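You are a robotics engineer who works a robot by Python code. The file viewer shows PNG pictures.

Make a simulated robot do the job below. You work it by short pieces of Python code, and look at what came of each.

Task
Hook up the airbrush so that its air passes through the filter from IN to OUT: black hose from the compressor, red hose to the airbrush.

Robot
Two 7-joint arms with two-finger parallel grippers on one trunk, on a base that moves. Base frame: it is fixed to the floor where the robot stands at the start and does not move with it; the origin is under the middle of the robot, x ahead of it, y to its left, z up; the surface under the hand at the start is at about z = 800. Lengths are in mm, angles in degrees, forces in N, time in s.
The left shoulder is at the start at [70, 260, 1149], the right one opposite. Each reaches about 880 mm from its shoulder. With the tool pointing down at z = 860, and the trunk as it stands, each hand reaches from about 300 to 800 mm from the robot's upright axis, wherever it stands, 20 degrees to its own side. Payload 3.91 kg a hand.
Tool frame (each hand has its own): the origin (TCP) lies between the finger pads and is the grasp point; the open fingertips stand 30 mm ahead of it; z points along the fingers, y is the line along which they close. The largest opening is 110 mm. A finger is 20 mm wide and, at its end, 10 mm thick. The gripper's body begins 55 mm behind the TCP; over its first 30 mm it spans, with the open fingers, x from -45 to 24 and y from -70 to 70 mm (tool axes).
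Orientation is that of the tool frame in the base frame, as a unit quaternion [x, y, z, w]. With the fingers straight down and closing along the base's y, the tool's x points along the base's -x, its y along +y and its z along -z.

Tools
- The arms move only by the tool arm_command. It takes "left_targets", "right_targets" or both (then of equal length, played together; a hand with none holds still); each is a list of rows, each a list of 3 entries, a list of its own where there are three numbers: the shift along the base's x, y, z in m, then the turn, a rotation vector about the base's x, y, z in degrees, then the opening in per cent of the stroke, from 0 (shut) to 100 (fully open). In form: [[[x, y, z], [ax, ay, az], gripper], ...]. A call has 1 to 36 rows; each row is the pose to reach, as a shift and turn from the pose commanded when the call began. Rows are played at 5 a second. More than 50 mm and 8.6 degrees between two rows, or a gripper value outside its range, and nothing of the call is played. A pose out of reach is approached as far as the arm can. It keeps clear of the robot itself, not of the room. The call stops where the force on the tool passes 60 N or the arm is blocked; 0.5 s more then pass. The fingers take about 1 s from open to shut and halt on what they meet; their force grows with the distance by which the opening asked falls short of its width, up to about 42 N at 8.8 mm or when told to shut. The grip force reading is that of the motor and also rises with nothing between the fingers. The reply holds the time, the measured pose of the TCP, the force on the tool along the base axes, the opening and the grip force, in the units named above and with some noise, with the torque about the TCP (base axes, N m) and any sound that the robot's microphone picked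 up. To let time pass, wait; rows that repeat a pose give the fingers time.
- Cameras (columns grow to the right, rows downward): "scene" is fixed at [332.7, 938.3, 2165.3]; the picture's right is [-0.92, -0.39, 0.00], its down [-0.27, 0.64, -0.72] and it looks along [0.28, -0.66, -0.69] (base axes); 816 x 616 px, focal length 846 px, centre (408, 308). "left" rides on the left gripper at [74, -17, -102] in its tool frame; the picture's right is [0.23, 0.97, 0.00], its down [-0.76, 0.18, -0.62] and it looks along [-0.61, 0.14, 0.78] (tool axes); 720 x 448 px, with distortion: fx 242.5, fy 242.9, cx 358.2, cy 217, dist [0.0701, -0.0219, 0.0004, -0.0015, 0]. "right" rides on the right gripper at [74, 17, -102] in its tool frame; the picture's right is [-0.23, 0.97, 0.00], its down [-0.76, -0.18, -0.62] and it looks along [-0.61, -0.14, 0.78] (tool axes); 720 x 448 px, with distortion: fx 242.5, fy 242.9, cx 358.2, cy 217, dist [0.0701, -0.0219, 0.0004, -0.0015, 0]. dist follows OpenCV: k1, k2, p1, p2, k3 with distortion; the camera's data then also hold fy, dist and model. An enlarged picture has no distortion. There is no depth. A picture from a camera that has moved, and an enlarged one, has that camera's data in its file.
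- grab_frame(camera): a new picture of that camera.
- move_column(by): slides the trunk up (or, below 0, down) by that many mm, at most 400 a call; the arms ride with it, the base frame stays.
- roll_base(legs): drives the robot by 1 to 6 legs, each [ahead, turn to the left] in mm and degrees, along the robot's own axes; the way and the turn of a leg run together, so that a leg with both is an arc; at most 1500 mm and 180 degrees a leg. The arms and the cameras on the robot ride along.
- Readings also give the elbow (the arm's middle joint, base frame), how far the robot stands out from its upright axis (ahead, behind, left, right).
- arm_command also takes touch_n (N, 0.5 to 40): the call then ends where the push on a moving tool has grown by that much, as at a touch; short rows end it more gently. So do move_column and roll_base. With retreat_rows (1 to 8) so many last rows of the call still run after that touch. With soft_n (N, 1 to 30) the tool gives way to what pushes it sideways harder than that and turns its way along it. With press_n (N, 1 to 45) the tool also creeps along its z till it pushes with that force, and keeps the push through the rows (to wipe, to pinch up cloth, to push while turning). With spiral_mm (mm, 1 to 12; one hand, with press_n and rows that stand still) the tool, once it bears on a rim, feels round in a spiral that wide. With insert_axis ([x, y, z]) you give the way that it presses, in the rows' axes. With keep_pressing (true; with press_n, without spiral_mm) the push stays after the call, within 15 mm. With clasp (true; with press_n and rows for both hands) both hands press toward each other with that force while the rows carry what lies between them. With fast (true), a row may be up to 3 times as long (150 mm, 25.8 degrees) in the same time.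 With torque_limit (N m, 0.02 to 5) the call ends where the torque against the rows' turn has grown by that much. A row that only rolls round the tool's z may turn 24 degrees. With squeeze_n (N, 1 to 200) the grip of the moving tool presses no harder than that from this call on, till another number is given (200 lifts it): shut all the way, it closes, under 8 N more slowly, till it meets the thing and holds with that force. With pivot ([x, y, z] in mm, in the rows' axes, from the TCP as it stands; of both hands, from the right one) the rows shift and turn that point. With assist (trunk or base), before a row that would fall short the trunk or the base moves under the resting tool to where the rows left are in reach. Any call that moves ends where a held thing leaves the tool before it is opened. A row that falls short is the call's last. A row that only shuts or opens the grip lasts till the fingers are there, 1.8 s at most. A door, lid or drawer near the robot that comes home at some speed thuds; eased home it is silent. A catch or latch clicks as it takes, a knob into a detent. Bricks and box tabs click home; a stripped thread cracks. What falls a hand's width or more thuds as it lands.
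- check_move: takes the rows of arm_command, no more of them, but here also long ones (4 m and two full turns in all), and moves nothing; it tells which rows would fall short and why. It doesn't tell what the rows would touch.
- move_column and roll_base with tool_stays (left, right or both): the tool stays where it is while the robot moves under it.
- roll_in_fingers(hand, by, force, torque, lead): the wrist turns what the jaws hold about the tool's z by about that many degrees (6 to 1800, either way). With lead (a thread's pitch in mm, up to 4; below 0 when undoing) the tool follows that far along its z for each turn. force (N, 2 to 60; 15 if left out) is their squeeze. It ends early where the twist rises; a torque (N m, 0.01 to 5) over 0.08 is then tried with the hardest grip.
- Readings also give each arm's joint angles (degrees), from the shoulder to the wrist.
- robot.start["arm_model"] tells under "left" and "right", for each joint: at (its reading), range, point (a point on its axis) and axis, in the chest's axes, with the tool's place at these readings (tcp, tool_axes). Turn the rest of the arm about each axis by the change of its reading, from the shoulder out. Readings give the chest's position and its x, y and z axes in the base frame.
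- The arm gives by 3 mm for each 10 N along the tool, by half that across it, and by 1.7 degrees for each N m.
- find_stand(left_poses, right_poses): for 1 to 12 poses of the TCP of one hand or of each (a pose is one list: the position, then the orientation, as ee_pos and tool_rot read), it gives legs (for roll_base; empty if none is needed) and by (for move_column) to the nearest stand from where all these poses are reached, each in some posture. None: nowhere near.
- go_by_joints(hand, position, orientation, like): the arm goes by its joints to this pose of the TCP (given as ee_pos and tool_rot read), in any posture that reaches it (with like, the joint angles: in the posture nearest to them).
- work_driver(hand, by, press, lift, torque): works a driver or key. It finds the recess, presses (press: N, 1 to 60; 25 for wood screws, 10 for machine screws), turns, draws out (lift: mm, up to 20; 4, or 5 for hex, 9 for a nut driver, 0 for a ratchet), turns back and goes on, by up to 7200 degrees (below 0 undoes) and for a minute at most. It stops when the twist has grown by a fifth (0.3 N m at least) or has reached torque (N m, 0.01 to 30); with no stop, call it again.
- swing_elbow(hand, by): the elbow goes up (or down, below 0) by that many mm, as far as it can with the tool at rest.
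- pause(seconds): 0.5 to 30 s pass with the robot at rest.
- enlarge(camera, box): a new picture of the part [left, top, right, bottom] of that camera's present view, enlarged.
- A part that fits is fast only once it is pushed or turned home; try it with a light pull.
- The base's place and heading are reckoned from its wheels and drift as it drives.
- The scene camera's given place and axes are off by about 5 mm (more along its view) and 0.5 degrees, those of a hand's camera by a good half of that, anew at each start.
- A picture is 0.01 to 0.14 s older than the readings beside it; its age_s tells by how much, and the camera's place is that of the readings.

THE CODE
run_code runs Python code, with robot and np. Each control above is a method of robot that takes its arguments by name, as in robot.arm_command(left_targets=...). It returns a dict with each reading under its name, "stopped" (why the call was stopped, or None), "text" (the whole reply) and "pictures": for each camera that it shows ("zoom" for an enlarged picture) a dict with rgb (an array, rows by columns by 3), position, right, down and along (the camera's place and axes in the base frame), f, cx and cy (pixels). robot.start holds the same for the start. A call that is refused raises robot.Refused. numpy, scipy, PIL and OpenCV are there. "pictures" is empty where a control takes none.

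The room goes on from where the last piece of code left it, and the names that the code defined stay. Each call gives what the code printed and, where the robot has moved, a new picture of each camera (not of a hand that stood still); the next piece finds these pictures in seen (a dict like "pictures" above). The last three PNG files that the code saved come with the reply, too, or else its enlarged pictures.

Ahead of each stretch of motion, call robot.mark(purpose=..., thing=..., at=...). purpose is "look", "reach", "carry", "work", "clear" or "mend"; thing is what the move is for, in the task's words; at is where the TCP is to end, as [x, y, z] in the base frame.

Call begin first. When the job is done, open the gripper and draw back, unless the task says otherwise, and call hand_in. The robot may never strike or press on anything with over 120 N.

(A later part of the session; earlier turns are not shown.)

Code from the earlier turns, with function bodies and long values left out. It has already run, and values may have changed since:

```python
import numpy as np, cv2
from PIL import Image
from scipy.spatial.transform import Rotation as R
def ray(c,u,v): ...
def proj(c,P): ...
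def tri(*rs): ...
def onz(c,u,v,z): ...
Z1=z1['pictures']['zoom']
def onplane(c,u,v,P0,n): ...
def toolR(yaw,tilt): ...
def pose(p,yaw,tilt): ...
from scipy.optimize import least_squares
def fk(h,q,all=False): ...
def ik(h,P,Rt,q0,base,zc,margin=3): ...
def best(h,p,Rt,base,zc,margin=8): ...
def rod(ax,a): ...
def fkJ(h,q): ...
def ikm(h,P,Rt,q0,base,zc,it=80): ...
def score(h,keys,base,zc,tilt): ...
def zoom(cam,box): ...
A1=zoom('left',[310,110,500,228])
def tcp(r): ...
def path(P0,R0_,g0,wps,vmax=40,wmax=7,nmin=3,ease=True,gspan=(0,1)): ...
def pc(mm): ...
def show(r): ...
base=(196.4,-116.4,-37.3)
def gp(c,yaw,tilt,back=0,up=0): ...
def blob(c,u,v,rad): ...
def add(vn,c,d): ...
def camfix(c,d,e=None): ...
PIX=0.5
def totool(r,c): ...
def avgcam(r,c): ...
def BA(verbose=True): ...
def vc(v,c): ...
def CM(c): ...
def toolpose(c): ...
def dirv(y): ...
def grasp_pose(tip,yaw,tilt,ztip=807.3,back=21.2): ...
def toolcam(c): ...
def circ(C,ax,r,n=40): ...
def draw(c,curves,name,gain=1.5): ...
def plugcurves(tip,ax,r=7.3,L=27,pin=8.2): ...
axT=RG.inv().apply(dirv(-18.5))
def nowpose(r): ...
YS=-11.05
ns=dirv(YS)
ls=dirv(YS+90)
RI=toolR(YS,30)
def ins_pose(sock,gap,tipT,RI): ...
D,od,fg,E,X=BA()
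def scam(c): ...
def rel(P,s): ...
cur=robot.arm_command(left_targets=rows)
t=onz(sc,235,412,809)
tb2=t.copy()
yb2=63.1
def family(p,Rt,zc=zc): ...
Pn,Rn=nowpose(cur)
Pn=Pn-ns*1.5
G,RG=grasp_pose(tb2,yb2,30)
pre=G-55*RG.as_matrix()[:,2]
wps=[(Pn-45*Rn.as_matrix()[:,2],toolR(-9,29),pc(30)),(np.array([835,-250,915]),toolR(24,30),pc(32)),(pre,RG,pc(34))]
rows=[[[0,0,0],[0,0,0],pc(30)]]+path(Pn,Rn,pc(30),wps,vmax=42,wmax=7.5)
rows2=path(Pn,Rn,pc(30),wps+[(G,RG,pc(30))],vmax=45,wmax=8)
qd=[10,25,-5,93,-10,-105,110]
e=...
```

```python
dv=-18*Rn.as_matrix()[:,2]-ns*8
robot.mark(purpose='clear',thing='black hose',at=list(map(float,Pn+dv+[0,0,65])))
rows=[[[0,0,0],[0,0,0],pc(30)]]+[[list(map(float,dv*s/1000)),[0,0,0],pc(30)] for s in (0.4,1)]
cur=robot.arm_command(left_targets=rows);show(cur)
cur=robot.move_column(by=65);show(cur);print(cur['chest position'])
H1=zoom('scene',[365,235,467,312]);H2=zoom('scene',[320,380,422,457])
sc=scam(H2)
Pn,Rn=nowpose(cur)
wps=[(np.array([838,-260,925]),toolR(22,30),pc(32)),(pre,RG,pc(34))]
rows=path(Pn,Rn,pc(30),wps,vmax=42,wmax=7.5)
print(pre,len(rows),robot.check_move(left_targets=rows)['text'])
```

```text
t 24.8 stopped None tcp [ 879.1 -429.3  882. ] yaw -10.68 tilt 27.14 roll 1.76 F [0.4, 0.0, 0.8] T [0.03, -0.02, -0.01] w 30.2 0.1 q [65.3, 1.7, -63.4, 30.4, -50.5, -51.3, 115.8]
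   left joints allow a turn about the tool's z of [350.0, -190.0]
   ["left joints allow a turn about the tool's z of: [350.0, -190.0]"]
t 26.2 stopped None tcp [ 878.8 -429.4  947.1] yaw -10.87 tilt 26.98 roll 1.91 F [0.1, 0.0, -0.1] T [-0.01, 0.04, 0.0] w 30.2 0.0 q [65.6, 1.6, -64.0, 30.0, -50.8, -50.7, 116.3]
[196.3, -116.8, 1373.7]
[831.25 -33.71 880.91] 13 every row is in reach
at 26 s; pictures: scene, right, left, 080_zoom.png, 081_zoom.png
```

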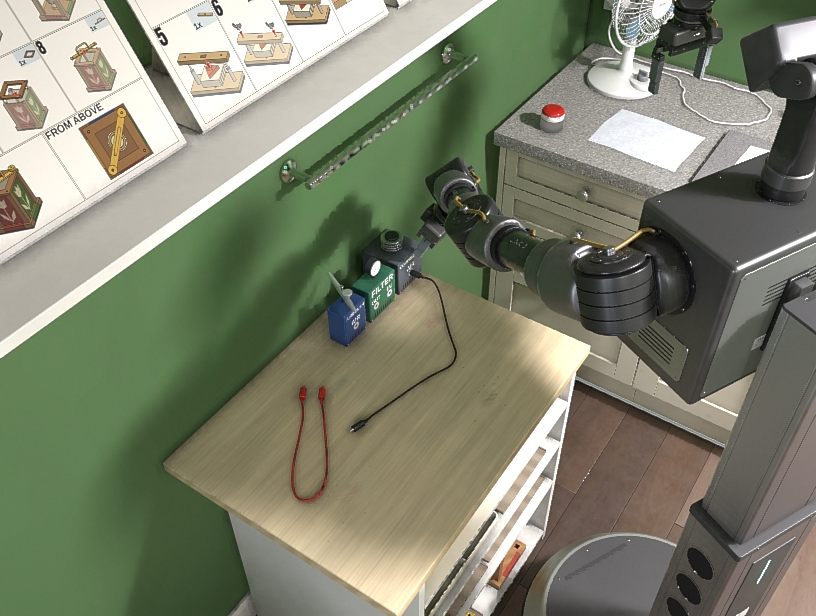

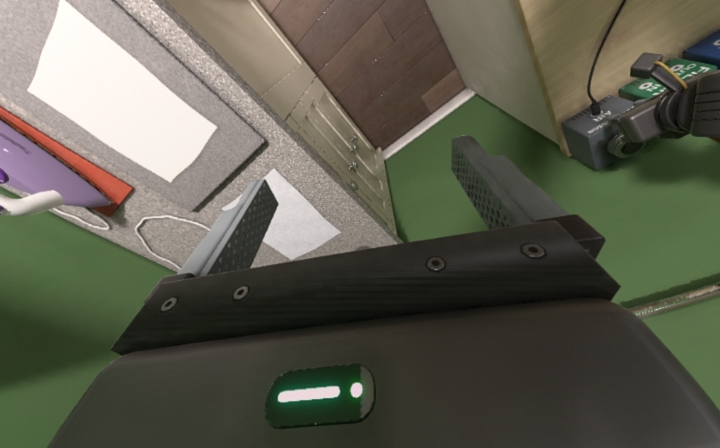

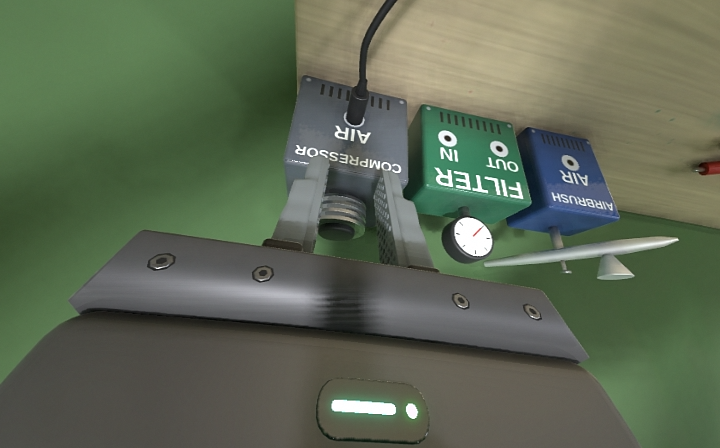

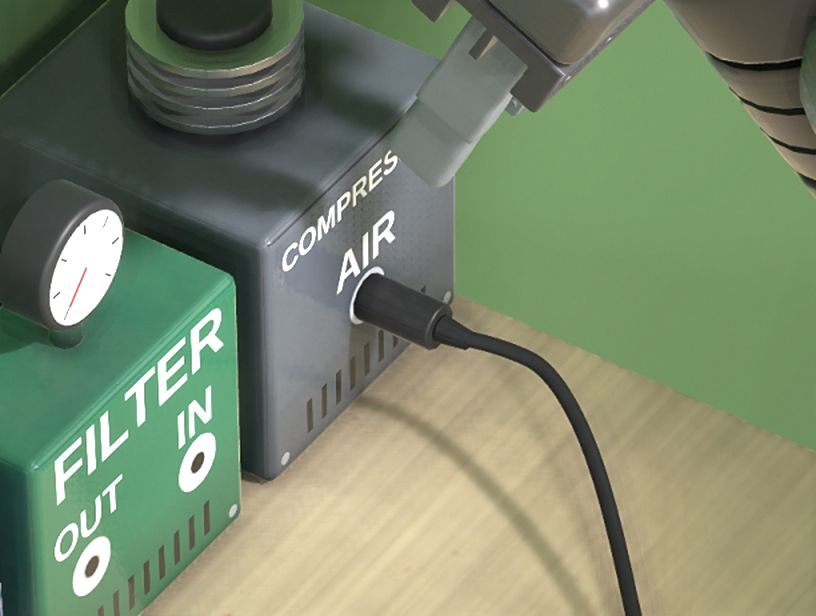

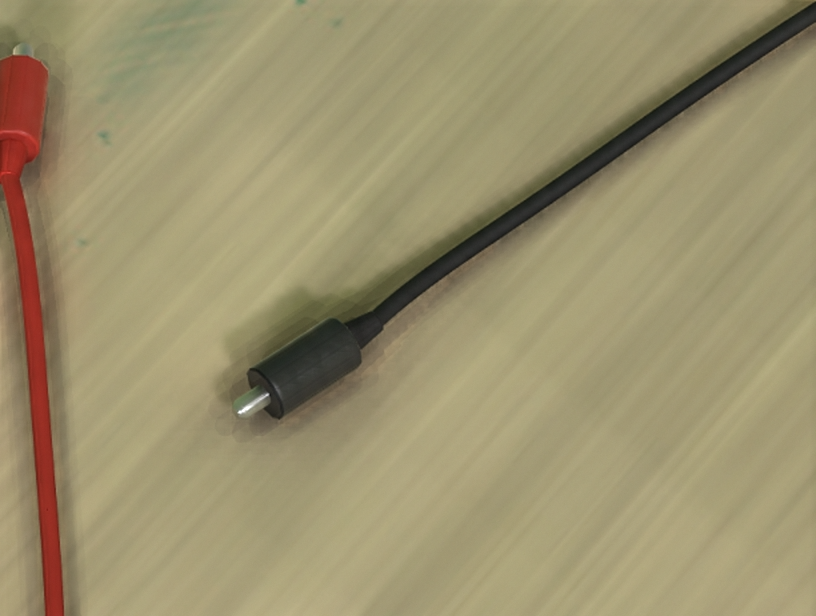

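```python
rH=cur;H3=zoom('left',[480,120,700,290]);cH=camfix(avgcam(rH,H3),D['left']);H0=camfix(avgcam(rH,cur['pictures']['left']),D['left'])
noz,e=tri(ray(H0,679,239),ray(vc('A',A1),694,128),ray(scam(Z1),308,415));print('nozzle',noz,e,rel(noz,'brush'))
tail,e=tri(ray(H0,484,265),ray(scam(Z1),184,238));print('tail',tail,e,rel(tail,'brush'))
cup,e=tri(ray(H0,616,277),ray(vc('A',A1),662,240),ray(scam(Z1),269,327));print('cup',cup,e,rel(cup,'brush'))
ga,e=tri(ray(H0,473,237),ray(vc('A',A1),371,289),ray(scam(Z1),397,220));print('gauge',ga,e,rel(ga,'in'))
robot.mark(purpose='reach',thing='black hose',at=list(map(float,pre)))
cur=robot.arm_command(left_targets=rows);show(cur);print(cur['left_elbow'])
J1=zoom('left',[300,110,420,185]);rJ=cur
cJ=camfix(avgcam(rJ,J1),D['left'])
draw(cJ,plugcurves(tb2,dirv(yb2)),'a.png')
```

```text
Traceback (most recent call last):
  File "code33", line 2, in <module>
    rH=cur;H3=zoom('left',[480,120,700,290]);cH=camfix(avgcam(rH,H3),D['left']);H0=camfix(avgcam(rH,cur['pictures']['left']),D['left'])
                                                                                                    ~~~~~~~~~~~~~~~^^^^^^^^
KeyError: 'left'
at 26 s; pictures: 085_zoom.png
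```

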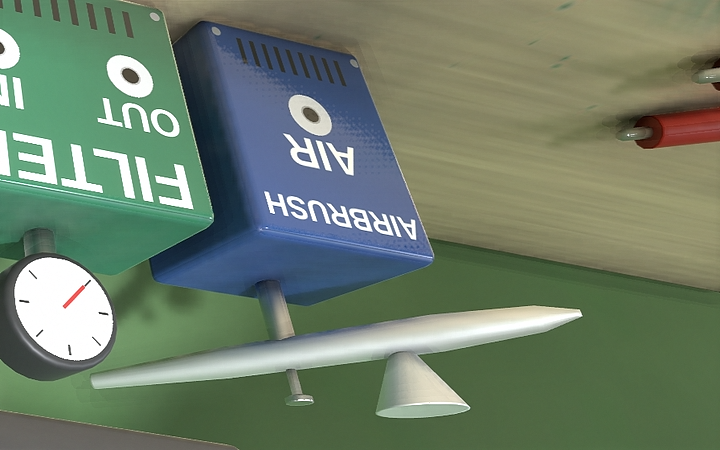

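```python
noz,e=tri(ray(cH,582,314),ray(vc('A',A1),694,128),ray(scam(Z1),308,415));print('nozzle',noz,e,rel(noz,'brush'))
tail,e=tri(ray(cH,92,381),ray(scam(Z1),184,238));print('tail',tail,e,rel(tail,'brush'))
cup,e=tri(ray(cH,423,410),ray(vc('A',A1),662,240),ray(scam(Z1),269,327));print('cup',cup,e,rel(cup,'brush'))
ga,e=tri(ray(cH,63,307),ray(vc('A',A1),371,289),ray(scam(Z1),397,220));print('gauge',ga,e,rel(ga,'in'))
robot.mark(purpose='reach',thing='black hose',at=list(map(float,pre)))
cur=robot.arm_command(left_targets=rows);show(cur);print(cur['left_elbow'])
J1=zoom('left',[300,110,420,185]);rJ=cur
cJ=camfix(avgcam(rJ,J1),D['left'])
draw(cJ,plugcurves(tb2,dirv(yb2)),'a.png')
```

```text
nozzle [ 940.64 -187.9   925.12] [0.41, 0.18, 0.25] [-28.5   32.58  84.22]
tail [1050.21 -276.23  924.48] [0.91, 0.91] [ 95.96 -33.11  83.57]
cup [ 971.31 -212.66  948.28] [0.39, 0.28, 0.62] [  6.34  14.16 107.37]
gauge [ 959.68 -328.19  925.81] [0.18, 0.34, 0.19] [17.13 26.62 84.89]
t 29.5 stopped None tcp [831.3 -33.8 880.4] yaw 63.01 tilt 30.06 roll -0.21 F [-0.4, -0.1, -0.8] T [0.03, -0.01, 0.0] w 34.2 0.0 q [13.5, 16.4, 6.9, 87.3, -52.4, -110.1, 140.1]
   left joints allow a turn about the tool's z of [100.0, -100.0]
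   ["left joints allow a turn about the tool's z of: [100.0, -100.0]"]
[567.7, 67.3, 1025.6]
at 30 s; pictures: scene, left, a.png
```

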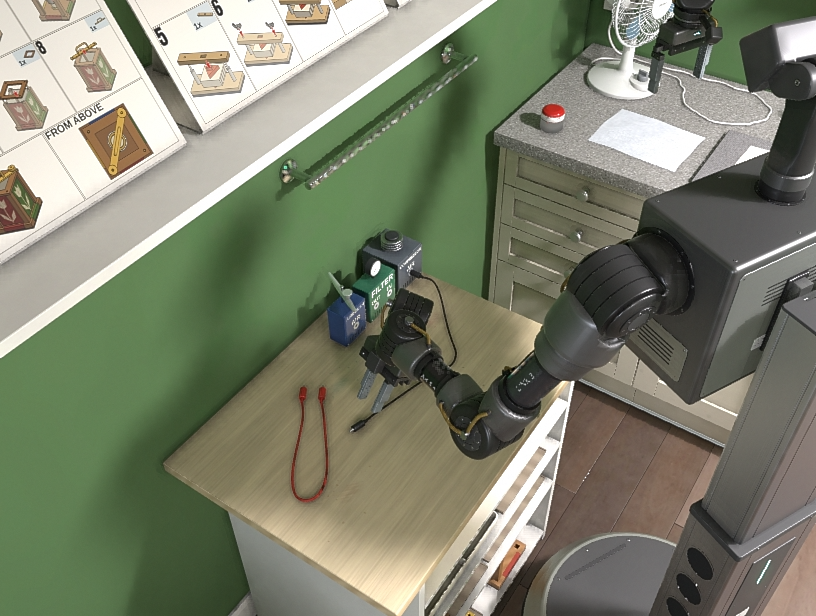

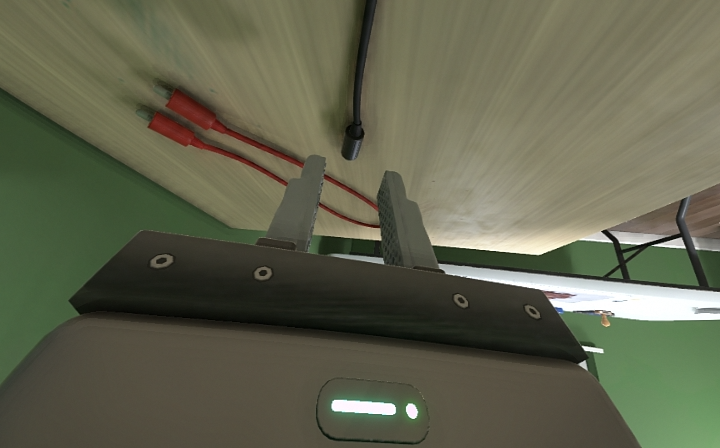

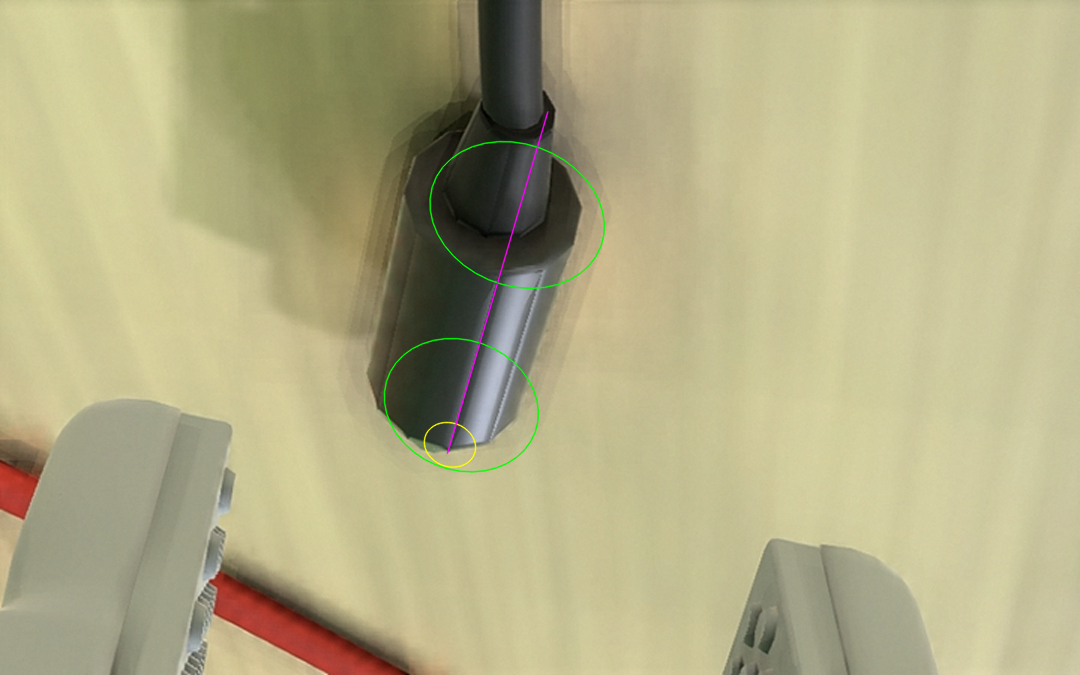

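```python
J2=zoom('left',[120,65,240,140]);J3=zoom('scene',[320,370,422,447])
c=camfix(avgcam(rJ,J2),D['left']);print([proj(c,X[k]) for k in('r1t','r2t','spot3')])
draw(c,plugcurves(X['r1t'],dirv(-70.5))+plugcurves(X['r2t'],dirv(-69.5)),'a.png')
sc=scam(J3);Pn,Rn=nowpose(rJ)
draw(sc,plugcurves(tb2,dirv(yb2))+[(Pn+Rn.apply(np.array([[10,s*19,0],[10,s*19,30],[-10,s*19,30],[-10,s*19,0]])),(255,0,0)) for s in(1,-1)],'b.png',1.2)
```

```text
[array([131.07, 289.76]), array([228.34, 145.35]), array([567.22, 167.29])]
at 30 s; pictures: a.png, b.png
```

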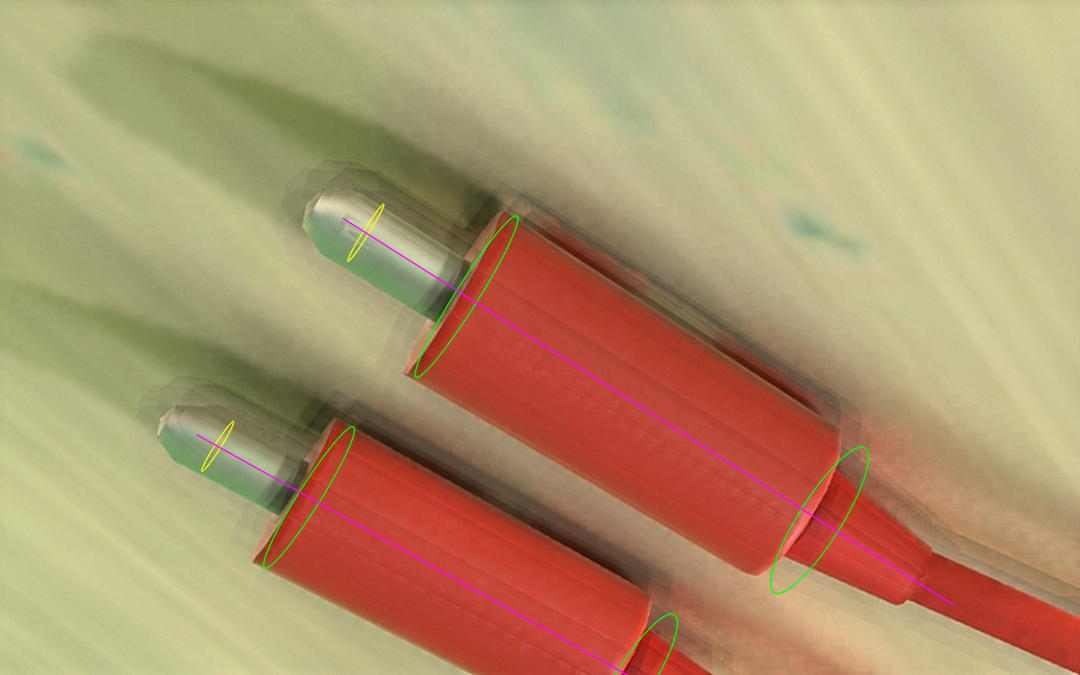

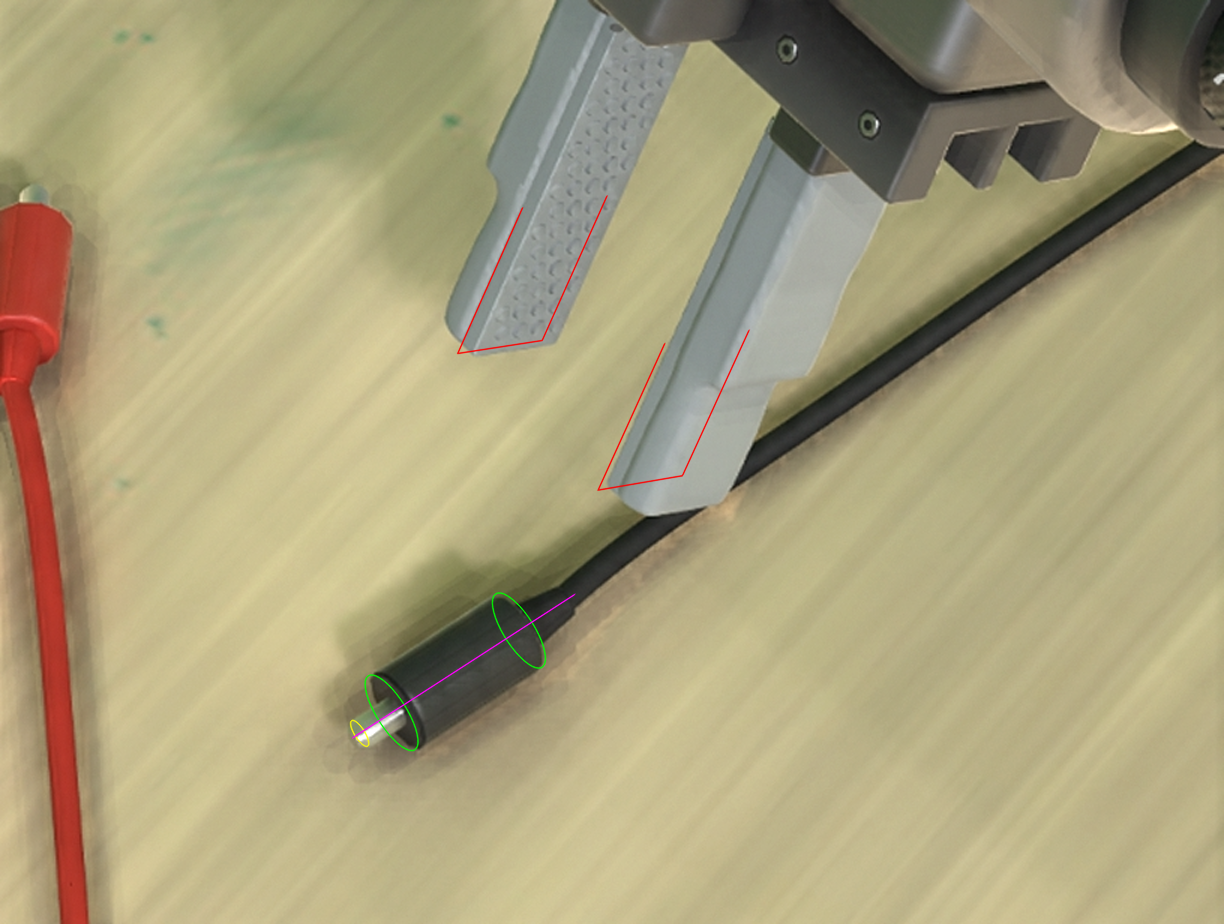

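```python
pr=onz(cJ,329,131,809);pf=onz(cJ,295,257,809);d=pf-pr;print(pr,pf,np.linalg.norm(d),np.degrees(np.arctan2(d[1],d[0])),(pr+pf)/2,tb2-dirv(yb2)*22.5)
ctr=(pr+pf)/2;yaw=63.0
G,RG=grasp_pose(ctr+dirv(yaw)*22,yaw,30,ztip=807.4);zt=RG.as_matrix()[:,2];print(G)
rows=path(Pn,Rn,pc(34),[(G-zt*22,RG,pc(32)),(G,RG,pc(30))],vmax=20)
robot.mark(purpose='reach',thing='black hose',at=list(map(float,G)))
cur=robot.arm_command(left_targets=rows);show(cur)
K1=zoom('left',[290,130,430,217])
def plugcurves(tip,ax,r=7.3,L=26,pin=9.5):
    return [(circ(tip-ax*pin,ax,r),(0,255,0)),(circ(tip-ax*(pin+L),ax,r),(0,255,0)),(circ(tip-ax*1.5,ax,2.5),(255,255,0)),(np.array([tip,tip-ax*(pin+L+12)]),(255,0,255))]
tipT=RG.inv().apply(ctr+dirv(yaw)*22.5-G);print(tipT)
draw(toolcam(K1),plugcurves(tipT,axT),'a.png')
```

```text
[845.57 -10.57 809.  ] [857.34  12.82 809.  ] 26.17689778122117 63.30192823216998 [851.46   1.13 809.  ] [849.89   3.03 809.  ]
[845.01 -11.52 833.38]
t 30.8 stopped None tcp [845.1 -12.7 832.3] yaw 63.05 tilt 30.27 roll -0.08 F [-0.6, -0.3, -0.3] T [0.0, 0.0, 0.01] w 30.6 0.1 q [14.4, 24.1, -3.8, 76.9, -49.3, -97.4, 146.4]
   left joints allow a turn about the tool's z of [350.0, -130.0]
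   ["left joints allow a turn about the tool's z of: [350.0, -130.0]"]
[-19.59   0.    39.46]
at 31 s; pictures: scene, left, a.png
```

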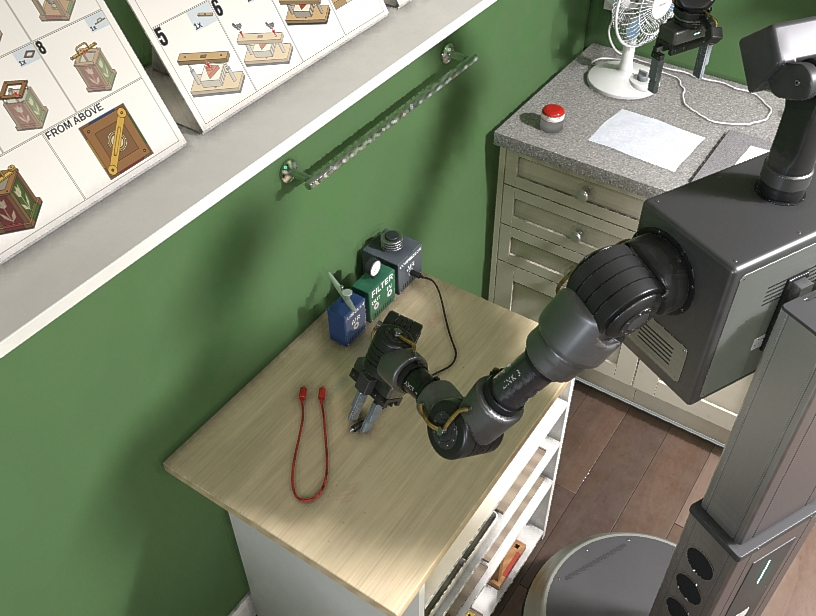

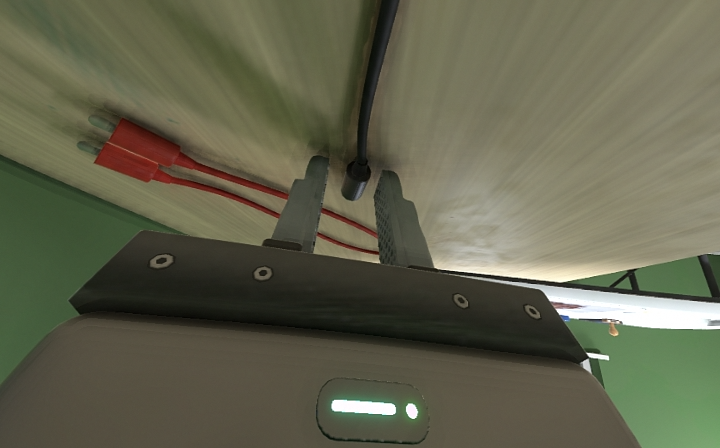

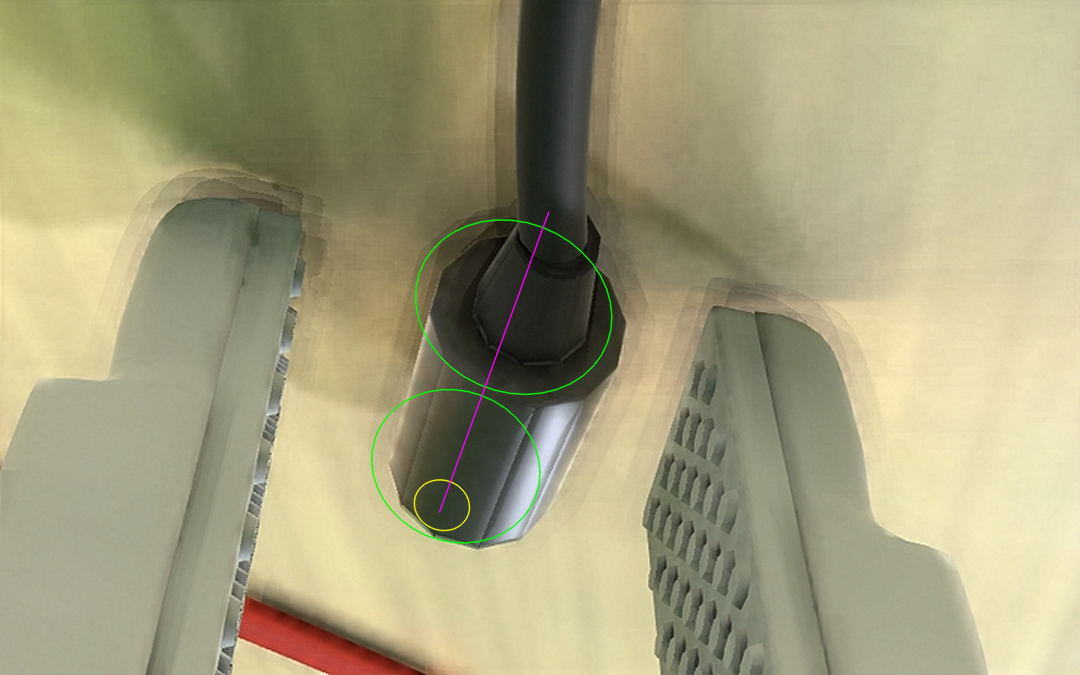

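```python
cur=robot.arm_command(left_targets=[[[0,0,0],[0,0,0],0]]);show(cur)
K2=zoom('left',[290,130,430,217])
assert 11<cur['left_gripper_width']<16
Pn,Rn=nowpose(cur)
tipT=tipT+axT*0.8+RG.inv().apply([0,0,0.8])
Q=ins_pose('in',22,tipT,RI);print(Q)
rows=path(Pn,Rn,0,[(Pn+[-6,-14,33],toolR(55,30),0),(np.array([828,-180,880]),toolR(15,30),0),(Q-ns*18+ls*30+[0,0,3],toolR(-8,30),0),(Q,RI,0)],vmax=32,wmax=6.5)
ck=robot.check_move(left_targets=rows)['text'];print(len(rows),ck)
if 'every row' in ck:
    robot.mark(purpose='carry',thing='black hose',at=list(map(float,Q)))
    cur=robot.arm_command(left_targets=rows);show(cur)
    M1=zoom('left',[280,140,440,240]);rM=cur;SM=zoom('scene',[360,255,462,332]);M2=zoom('left',[150,120,330,232]);M3=zoom('left',[390,160,570,272])
    draw(toolcam(M1),plugcurves(tipT,axT),'a.png');Image.fromarray(SM['rgb']).save('b.png');Image.fromarray(np.hstack([M2['rgb'],M3['rgb']])).save('c.png')
```

```text
t 31.6 stopped None tcp [845.2 -12.8 832.3] yaw 63.04 tilt 30.12 roll -0.12 F [0.1, 0.4, 0.3] T [0.0, 0.03, 0.01] w 13.6 42.4 q [14.4, 24.1, -3.8, 76.9, -49.3, -97.4, 146.4]
   left joints allow a turn about the tool's z of [350.0, -130.0]
   ["left joints allow a turn about the tool's z of: [350.0, -130.0]"]
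[ 879.37 -339.63  864.5 ]
16 every row is in reach
t 35.2 stopped None tcp [ 879.2 -339.5  862.4] yaw -10.88 tilt 30.26 roll 0.21 F [-0.4, 0.5, -0.7] T [-0.02, 0.0, -0.01] w 13.6 41.9 q [49.8, 16.7, -62.3, 53.8, -38.2, -55.9, 111.2]
   left joints allow a turn about the tool's z of [350.0, -190.0]
   ["left joints allow a turn about the tool's z of: [350.0, -190.0]"]
at 35 s; pictures: scene, left, a.png, b.png, c.png
```

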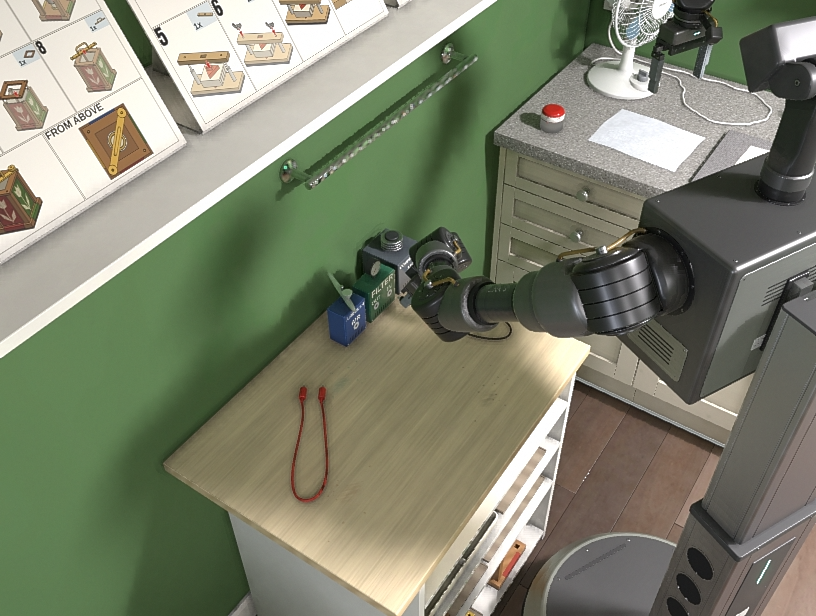

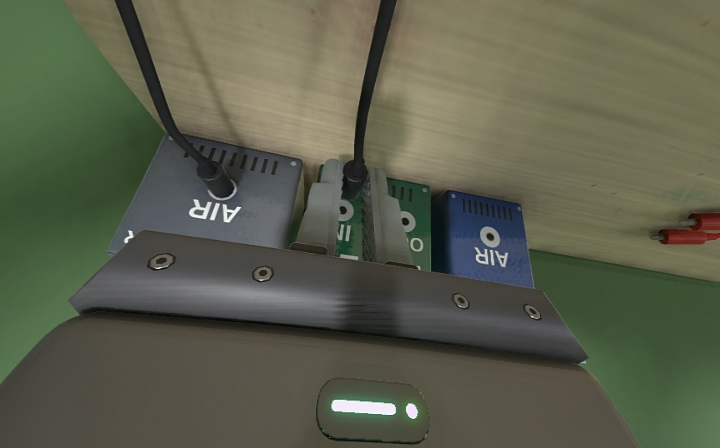

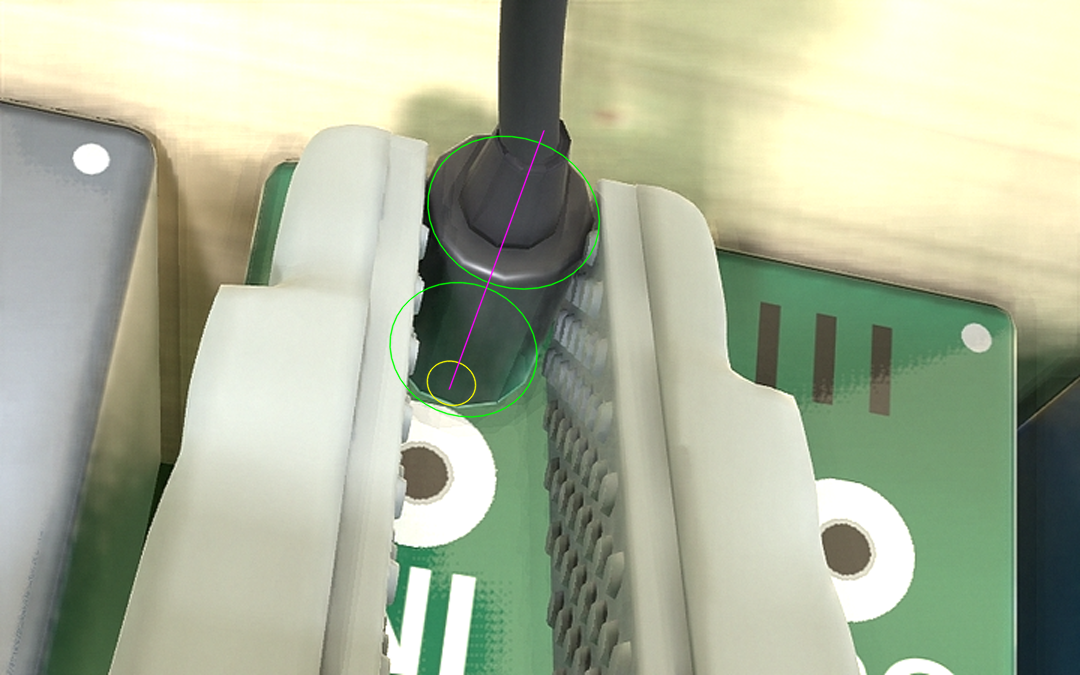

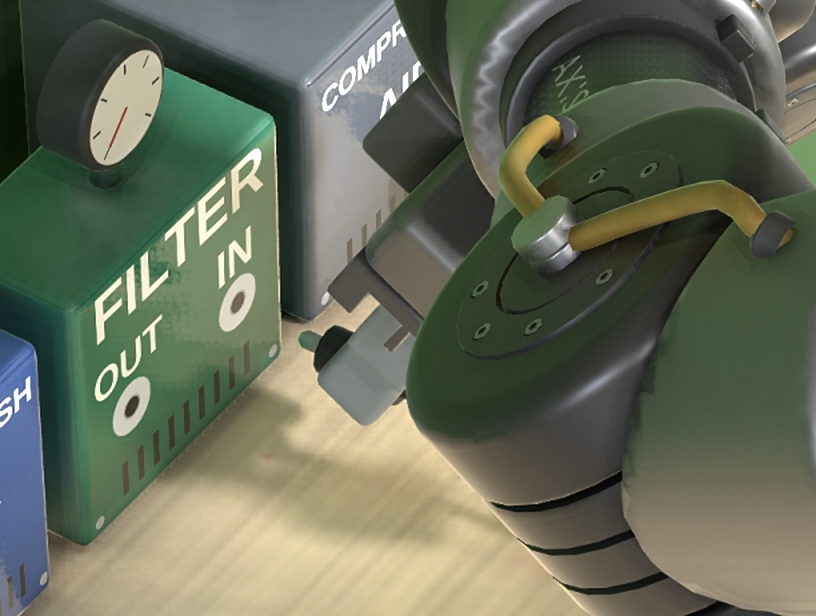

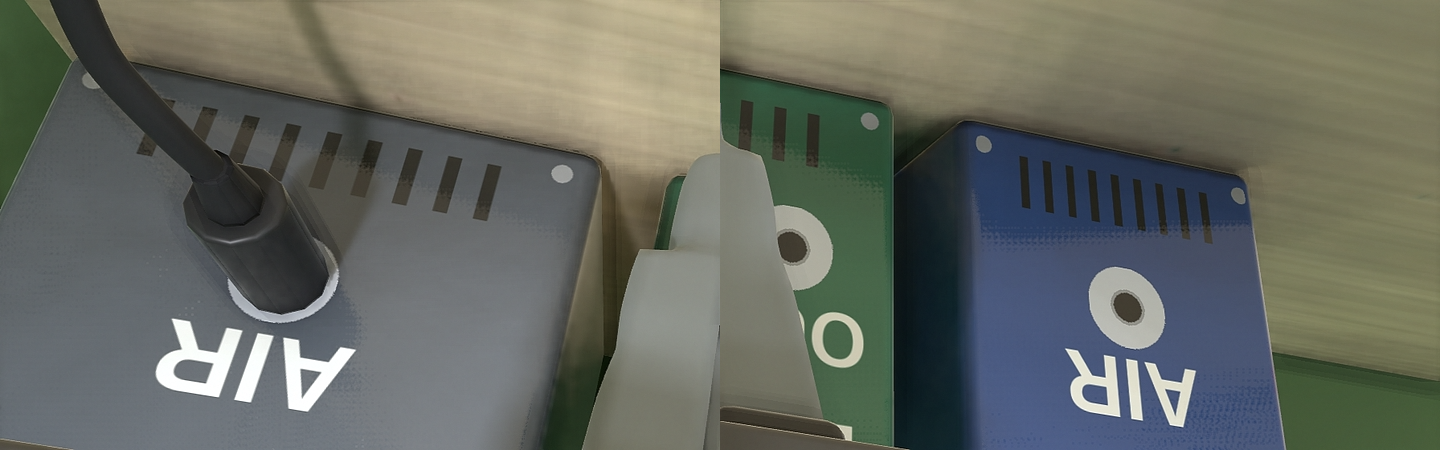

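```python
def pnp(r,lst):
    def f(e):
        res=[]
        for c,k,uv in lst: res+=list((proj(camfix(avgcam(r,c),D['left'],e),X[k])-np.array(uv)-PIX)/0.8)
        return np.r_[res,e[:3]/2,e[3:]/0.2]
    s=least_squares(f,np.zeros(6),loss='soft_l1');print('pnp',s.x,'res',s.fun[:-6].round(1));return s.x
lst=[(M2,'cs2',blob(M2,562,174,18)),(M3,'fs2',blob(M3,150,121,16)),(M3,'bs1',blob(M3,264,144,16)),(M3,'bs2',blob(M3,518,196,14)),(M3,'brush',blob(M3,407,307,55)),(M1,'out',(564.5,366)),(M1,'in',(282,314))]
e=pnp(rM,lst);cM=camfix(avgcam(rM,M1),D['left'],e);Pn,Rn=toolpose(cM);print(Pn,(Rn*RI.inv()).as_rotvec(degrees=True))
sc=scam(SM);print(proj(sc,X['in']),blob(SM,237,302,35))
tipS=onplane(sc,299,337,Pn,Rn.apply([0,1,0]));print('tip scene in tool',Rn.inv().apply(tipS-Pn),'model',tipT)
print('rel',rel(tipS,'in'),rel(Pn+Rn.apply(tipT),'in'))
tw=Pn+Rn.apply(tipT);aw=Rn.apply(axT)
draw(sc,plugcurves(tw,aw)+[(np.array([X['in'],X['in']-ns*60]),(0,255,255))],'a.png',1.2)
draw(cM,plugcurves(tw,aw)+[(np.array([X['in'],X['in']-ns*70]),(0,255,255)),(circ(X['in'],ns,9.2),(255,0,0))],'b.png',1.2)
```

```text
pnp [-0.86  0.   -0.82  0.02  0.11  0.05] res [ 1.6 -0.5  0.9  0.   0.5  0.  -0.6  0.1  0.8 -0.6 -2.  -0.1 -2.3  1.3]
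[ 878.7 -340.1  864. ] [ 0.15 -0.23  0.28]
[237.27 302.31] [236.92 301.78]
tip scene in tool [-20.47  -0.    41.83] model [-20.69   0.    39.17]
rel [-21.34  -0.31  -2.79] [-22.49  -0.33  -0.38]
at 35 s; pictures: a.png, b.png
```

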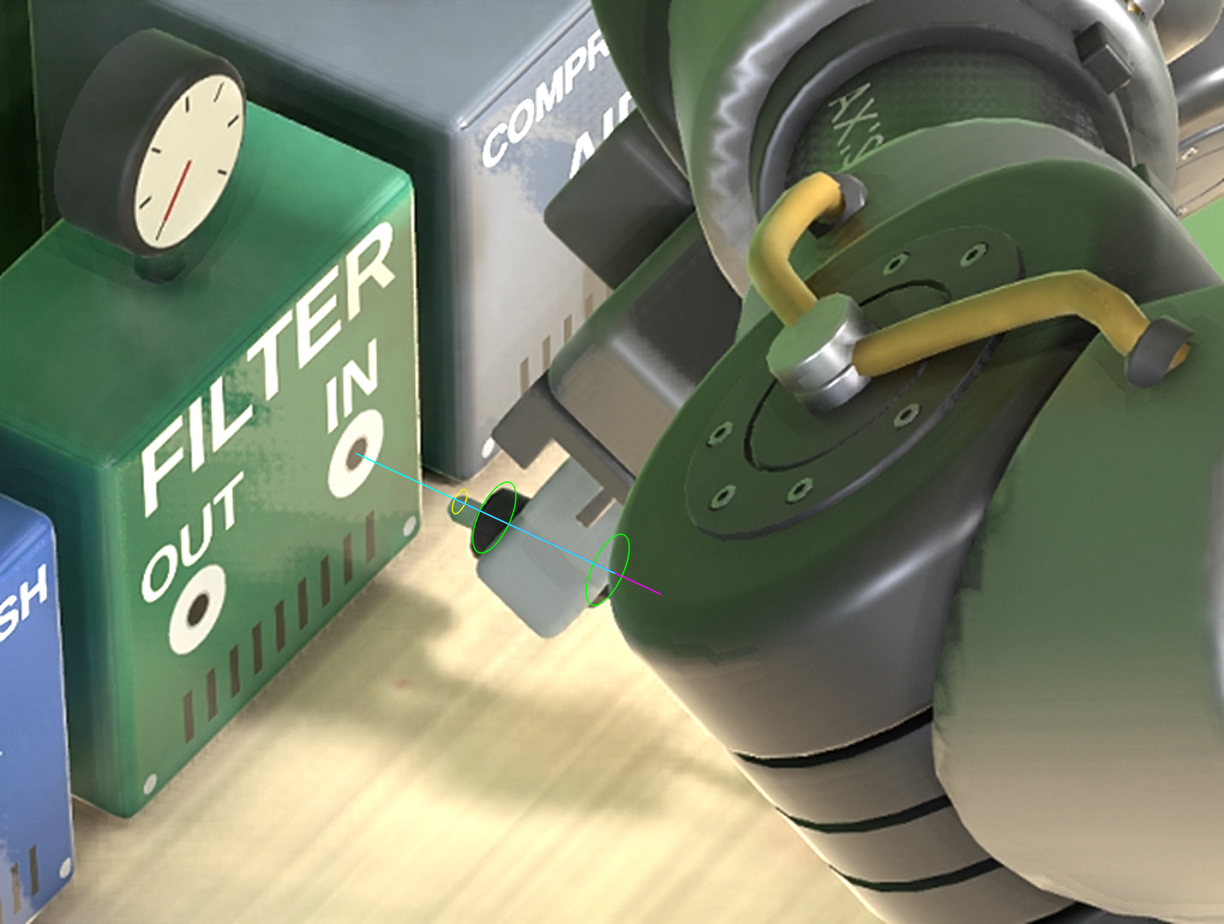

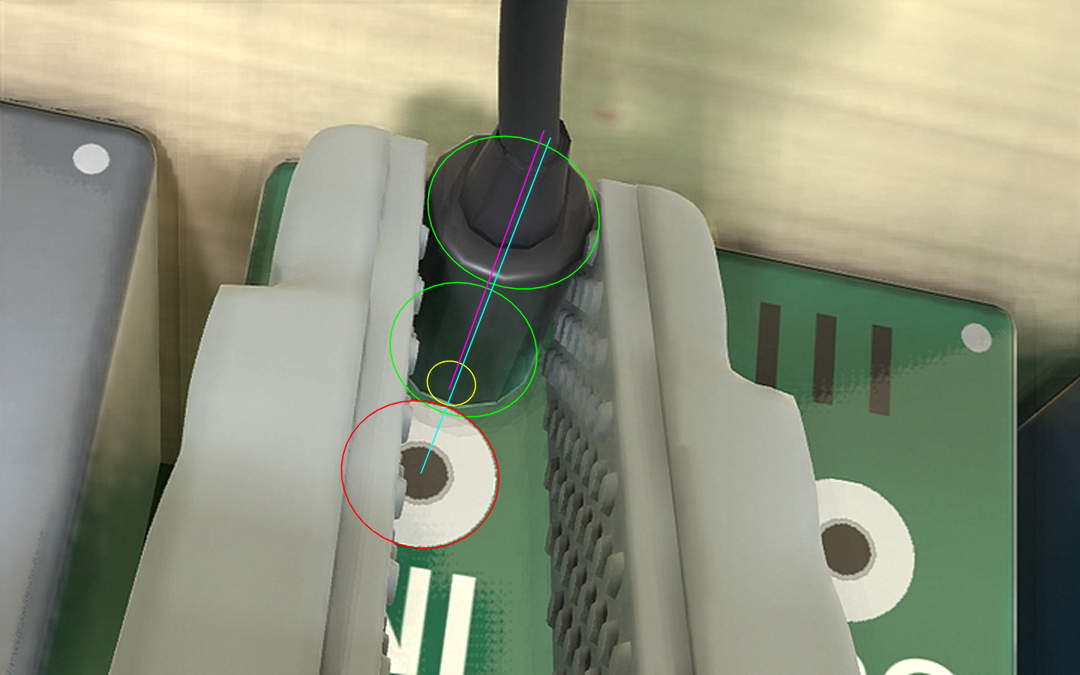

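```python
tipT=np.array([-20.5,0,41.0])
def approach(Pn,fwd,lat,up,thing,rot=(0,0,0)):
    d=ns*fwd+ls*lat+[0,0,up]
    robot.mark(purpose='carry',thing=thing,at=list(map(float,Pn+d)))
    rows=[[list(map(float,(ns*fwd*s+(d-ns*fwd)*min(1,s*1.6))/1000)),[float(x*min(1,s*1.6)) for x in rot],0] for s in (0.3,0.7,0.93,1)]
    r=robot.arm_command(left_targets=rows);show(r)
    robot.mark(purpose='work',thing=thing,at=list(map(float,Pn+d+ns*11)))
    r=robot.arm_command(left_targets=[[[0,0,0],[0,0,0],0]]*3,press_n=15,spiral_mm=3,insert_axis=list(map(float,ns)));show(r)
    return r
cur=approach(Pn,19.8,0.1,1.8,'black hose')
P,Rt=nowpose(cur);print('tip rel',rel(P+Rt.apply(tipT),'in'),'push',np.array(cur['left_force'])@ns)
N1=zoom('left',[270,120,430,220])
```

```text
t 36.5 stopped None tcp [ 897.9 -343.1  865.5] yaw -10.88 tilt 30.26 roll 0.21 F [0.2, -0.2, 0.0] T [0.0, 0.0, 0.02] w 13.6 41.7 q [51.6, 15.6, -62.3, 48.6, -36.7, -52.9, 108.2]
   left joints allow a turn about the tool's z of [350.0, -190.0]
   ["left joints allow a turn about the tool's z of: [350.0, -190.0]"]
t 40.2 stopped stopped in row 3 (left hand): it sank and bears again, or is held from two sides; the commanded pose is now the measured one tcp [ 912.1 -345.7  866.1] yaw -10.77 tilt 27.44 roll -0.09 F [-3.9, 1.4, 2.3] T [0.0, -0.04, 0.02] w 13.6 42.1 q [53.9, 12.8, -59.8, 39.5, -37.9, -48.5, 104.3]
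   left joints allow a turn about the tool's z of [340.0, -290.0]
   the left tool went since the first touch [7.3, -1.5, 1.1]
   heard snap
   stopped in row 3 (left hand) it sank and bears again, or is held from two sides; the commanded pose is now the measured one
   ["left joints allow a turn about the tool's z of: [340.0, -290.0]", 'the left tool went since the first touch: [7.3, -1.5, 1.1]', 'heard: snap', 'stopped in row 3 (left hand): it sank and bears again, or is held from two sides; the commanded pose is now the measured one']
tip rel [10.48  0.01 -1.3 ] push -4.096026935490886
at 40 s; pictures: scene, left, 108_zoom.png
```

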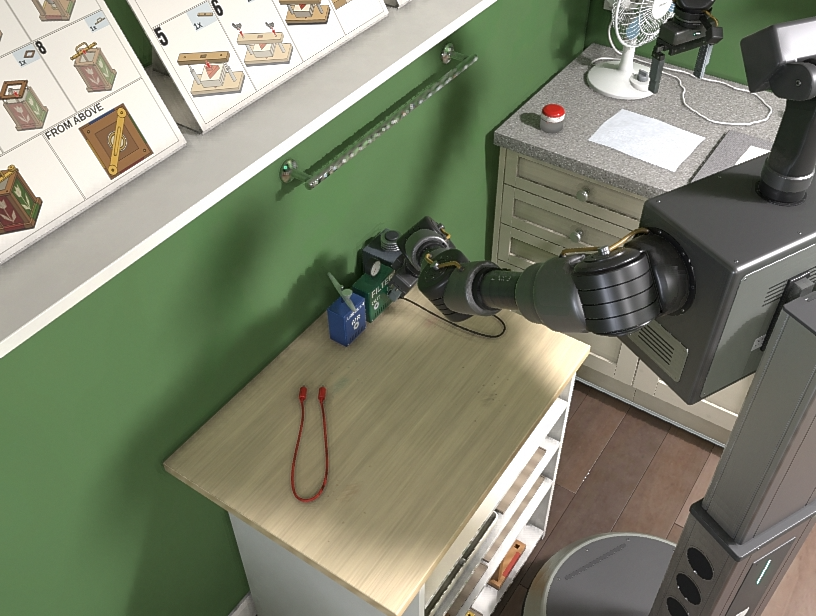

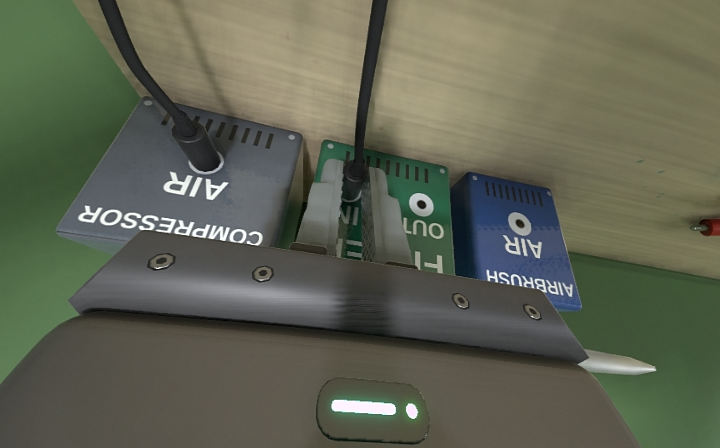

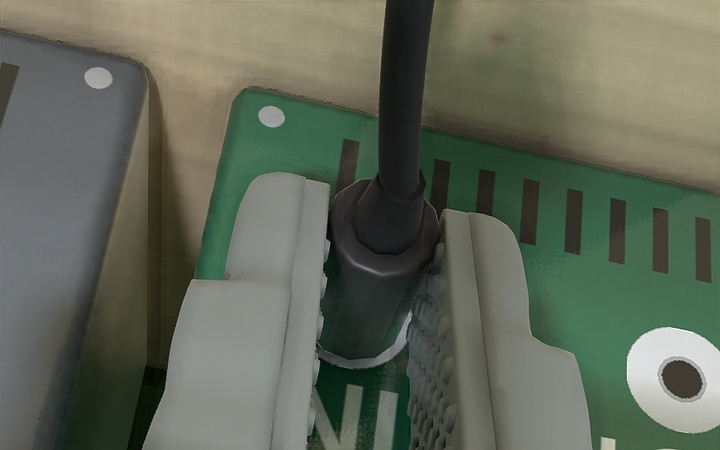

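```python
def pull(r,thing,sock,dist=3.2):
    P,Rt=nowpose(r)
    robot.mark(purpose='work',thing=thing,at=list(map(float,P-ns*dist)))
    r=robot.arm_command(left_targets=[[list(map(float,-ns*dist*s/1000)),[0,0,0],0] for s in (0.5,1,1,1)]);show(r)
    P2,Rt=nowpose(r);print('tip rel',rel(P2+Rt.apply(tipT),sock),'pull',np.array(r['left_force'])@ns)
    return r
cur=pull(cur,'black hose','in')
N2=zoom('left',[270,120,430,220])
Pn,Rn=nowpose(cur);Pn=Pn-ns*1.5
yr2=-69.5
G,RG=grasp_pose(X['r2t'],yr2,30,back=21);pre=G-55*RG.as_matrix()[:,2]
wps=[(Pn-40*Rn.as_matrix()[:,2]-ns*8,toolR(-11,28),pc(30)),(np.array([835,-205,925]),toolR(-36,30),pc(32)),(np.array([890,-50,912]),toolR(-62,30),pc(34)),(pre,RG,pc(34))]
rows=[[[0,0,0],[0,0,0],pc(30)]]+path(Pn,Rn,pc(30),wps,vmax=42,wmax=7.5)
print(pre,len(rows),robot.check_move(left_targets=rows)['text'])
```

```text
t 41.1 stopped None tcp [ 912.  -345.6  865.9] yaw -10.86 tilt 27.83 roll -0.39 F [1.2, 0.1, 4.3] T [-0.07, -0.16, 0.0] w 13.6 42.1 q [53.6, 13.2, -59.9, 40.6, -37.7, -48.9, 104.7]
   left joints allow a turn about the tool's z of [350.0, -220.0]
   ["left joints allow a turn about the tool's z of: [350.0, -220.0]"]
tip rel [10.43  0.52 -1.16] pull 1.1585858015255666
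[942.11  -5.56 880.91] 17 every row is in reach
at 41 s; pictures: scene, 113_zoom.png
```

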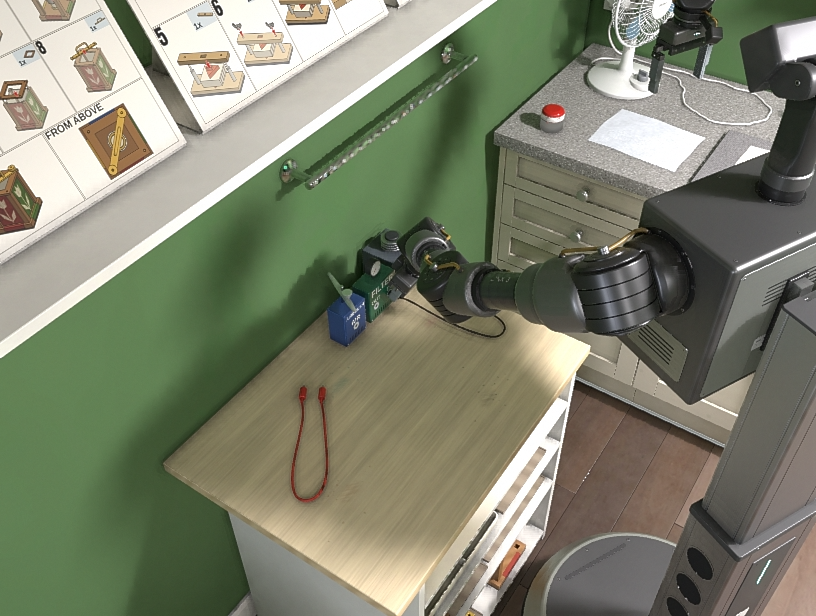

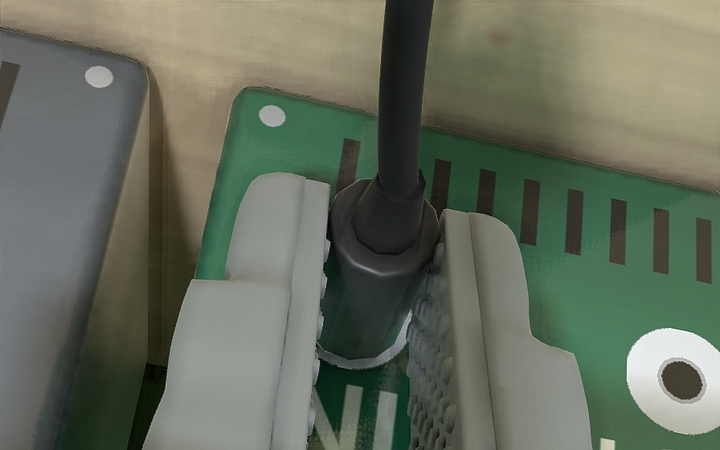

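```python
cur=pull(cur,'black hose','in',2.0)
N3=zoom('left',[270,120,430,220])
f=np.array(cur['left_force'])@ns
if f>3:
    Pn,Rn=nowpose(cur);Pn=Pn-ns*2
    wps[0]=(Pn-40*Rn.as_matrix()[:,2]-ns*8,toolR(-11,28),pc(30))
    rows=[[[0,0,0],[0,0,0],pc(30)]]+path(Pn,Rn,pc(30),wps,vmax=42,wmax=7.5)
    robot.mark(purpose='reach',thing='red hose',at=list(map(float,pre)))
    cur=robot.arm_command(left_targets=rows);show(cur)
    O1=zoom('left',[300,110,420,185]);rO=cur;cO=camfix(avgcam(rO,O1),D['left'])
    draw(cO,plugcurves(X['r2t']+dirv(yr2)*1.2,dirv(yr2))+plugcurves(X['r1t']+dirv(-70.5)*1.2,dirv(-70.5)),'a.png',1.1)
    Image.fromarray(N3['rgb']).save('b.png');Image.fromarray(zoom('scene',[355,245,457,322])['rgb']).save('c.png')
```

```text
t 42.0 stopped None tcp [ 911.8 -345.6  865.7] yaw -10.75 tilt 27.94 roll -0.4 F [5.1, -1.5, 2.6] T [-0.06, -0.28, -0.02] w 13.6 41.5 q [53.4, 13.5, -60.1, 41.3, -37.4, -49.2, 104.9]
   left joints allow a turn about the tool's z of [350.0, -210.0]
   ["left joints allow a turn about the tool's z of: [350.0, -210.0]"]
tip rel [10.63  0.74 -0.82] pull 5.292945847802863
t 46.5 stopped None tcp [939.4  -5.9 878.6] yaw -69.52 tilt 29.38 roll 0.36 F [0.3, -0.5, 0.0] T [-0.04, 0.01, 0.03] w 33.4 0.0 q [34.7, 60.7, -54.4, 66.4, -43.2, 3.2, 49.2]
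   left joints allow a turn about the tool's z of [260.0, -360.0]
   ["left joints allow a turn about the tool's z of: [260.0, -360.0]"]
at 47 s; pictures: scene, left, a.png, b.png, c.png
```

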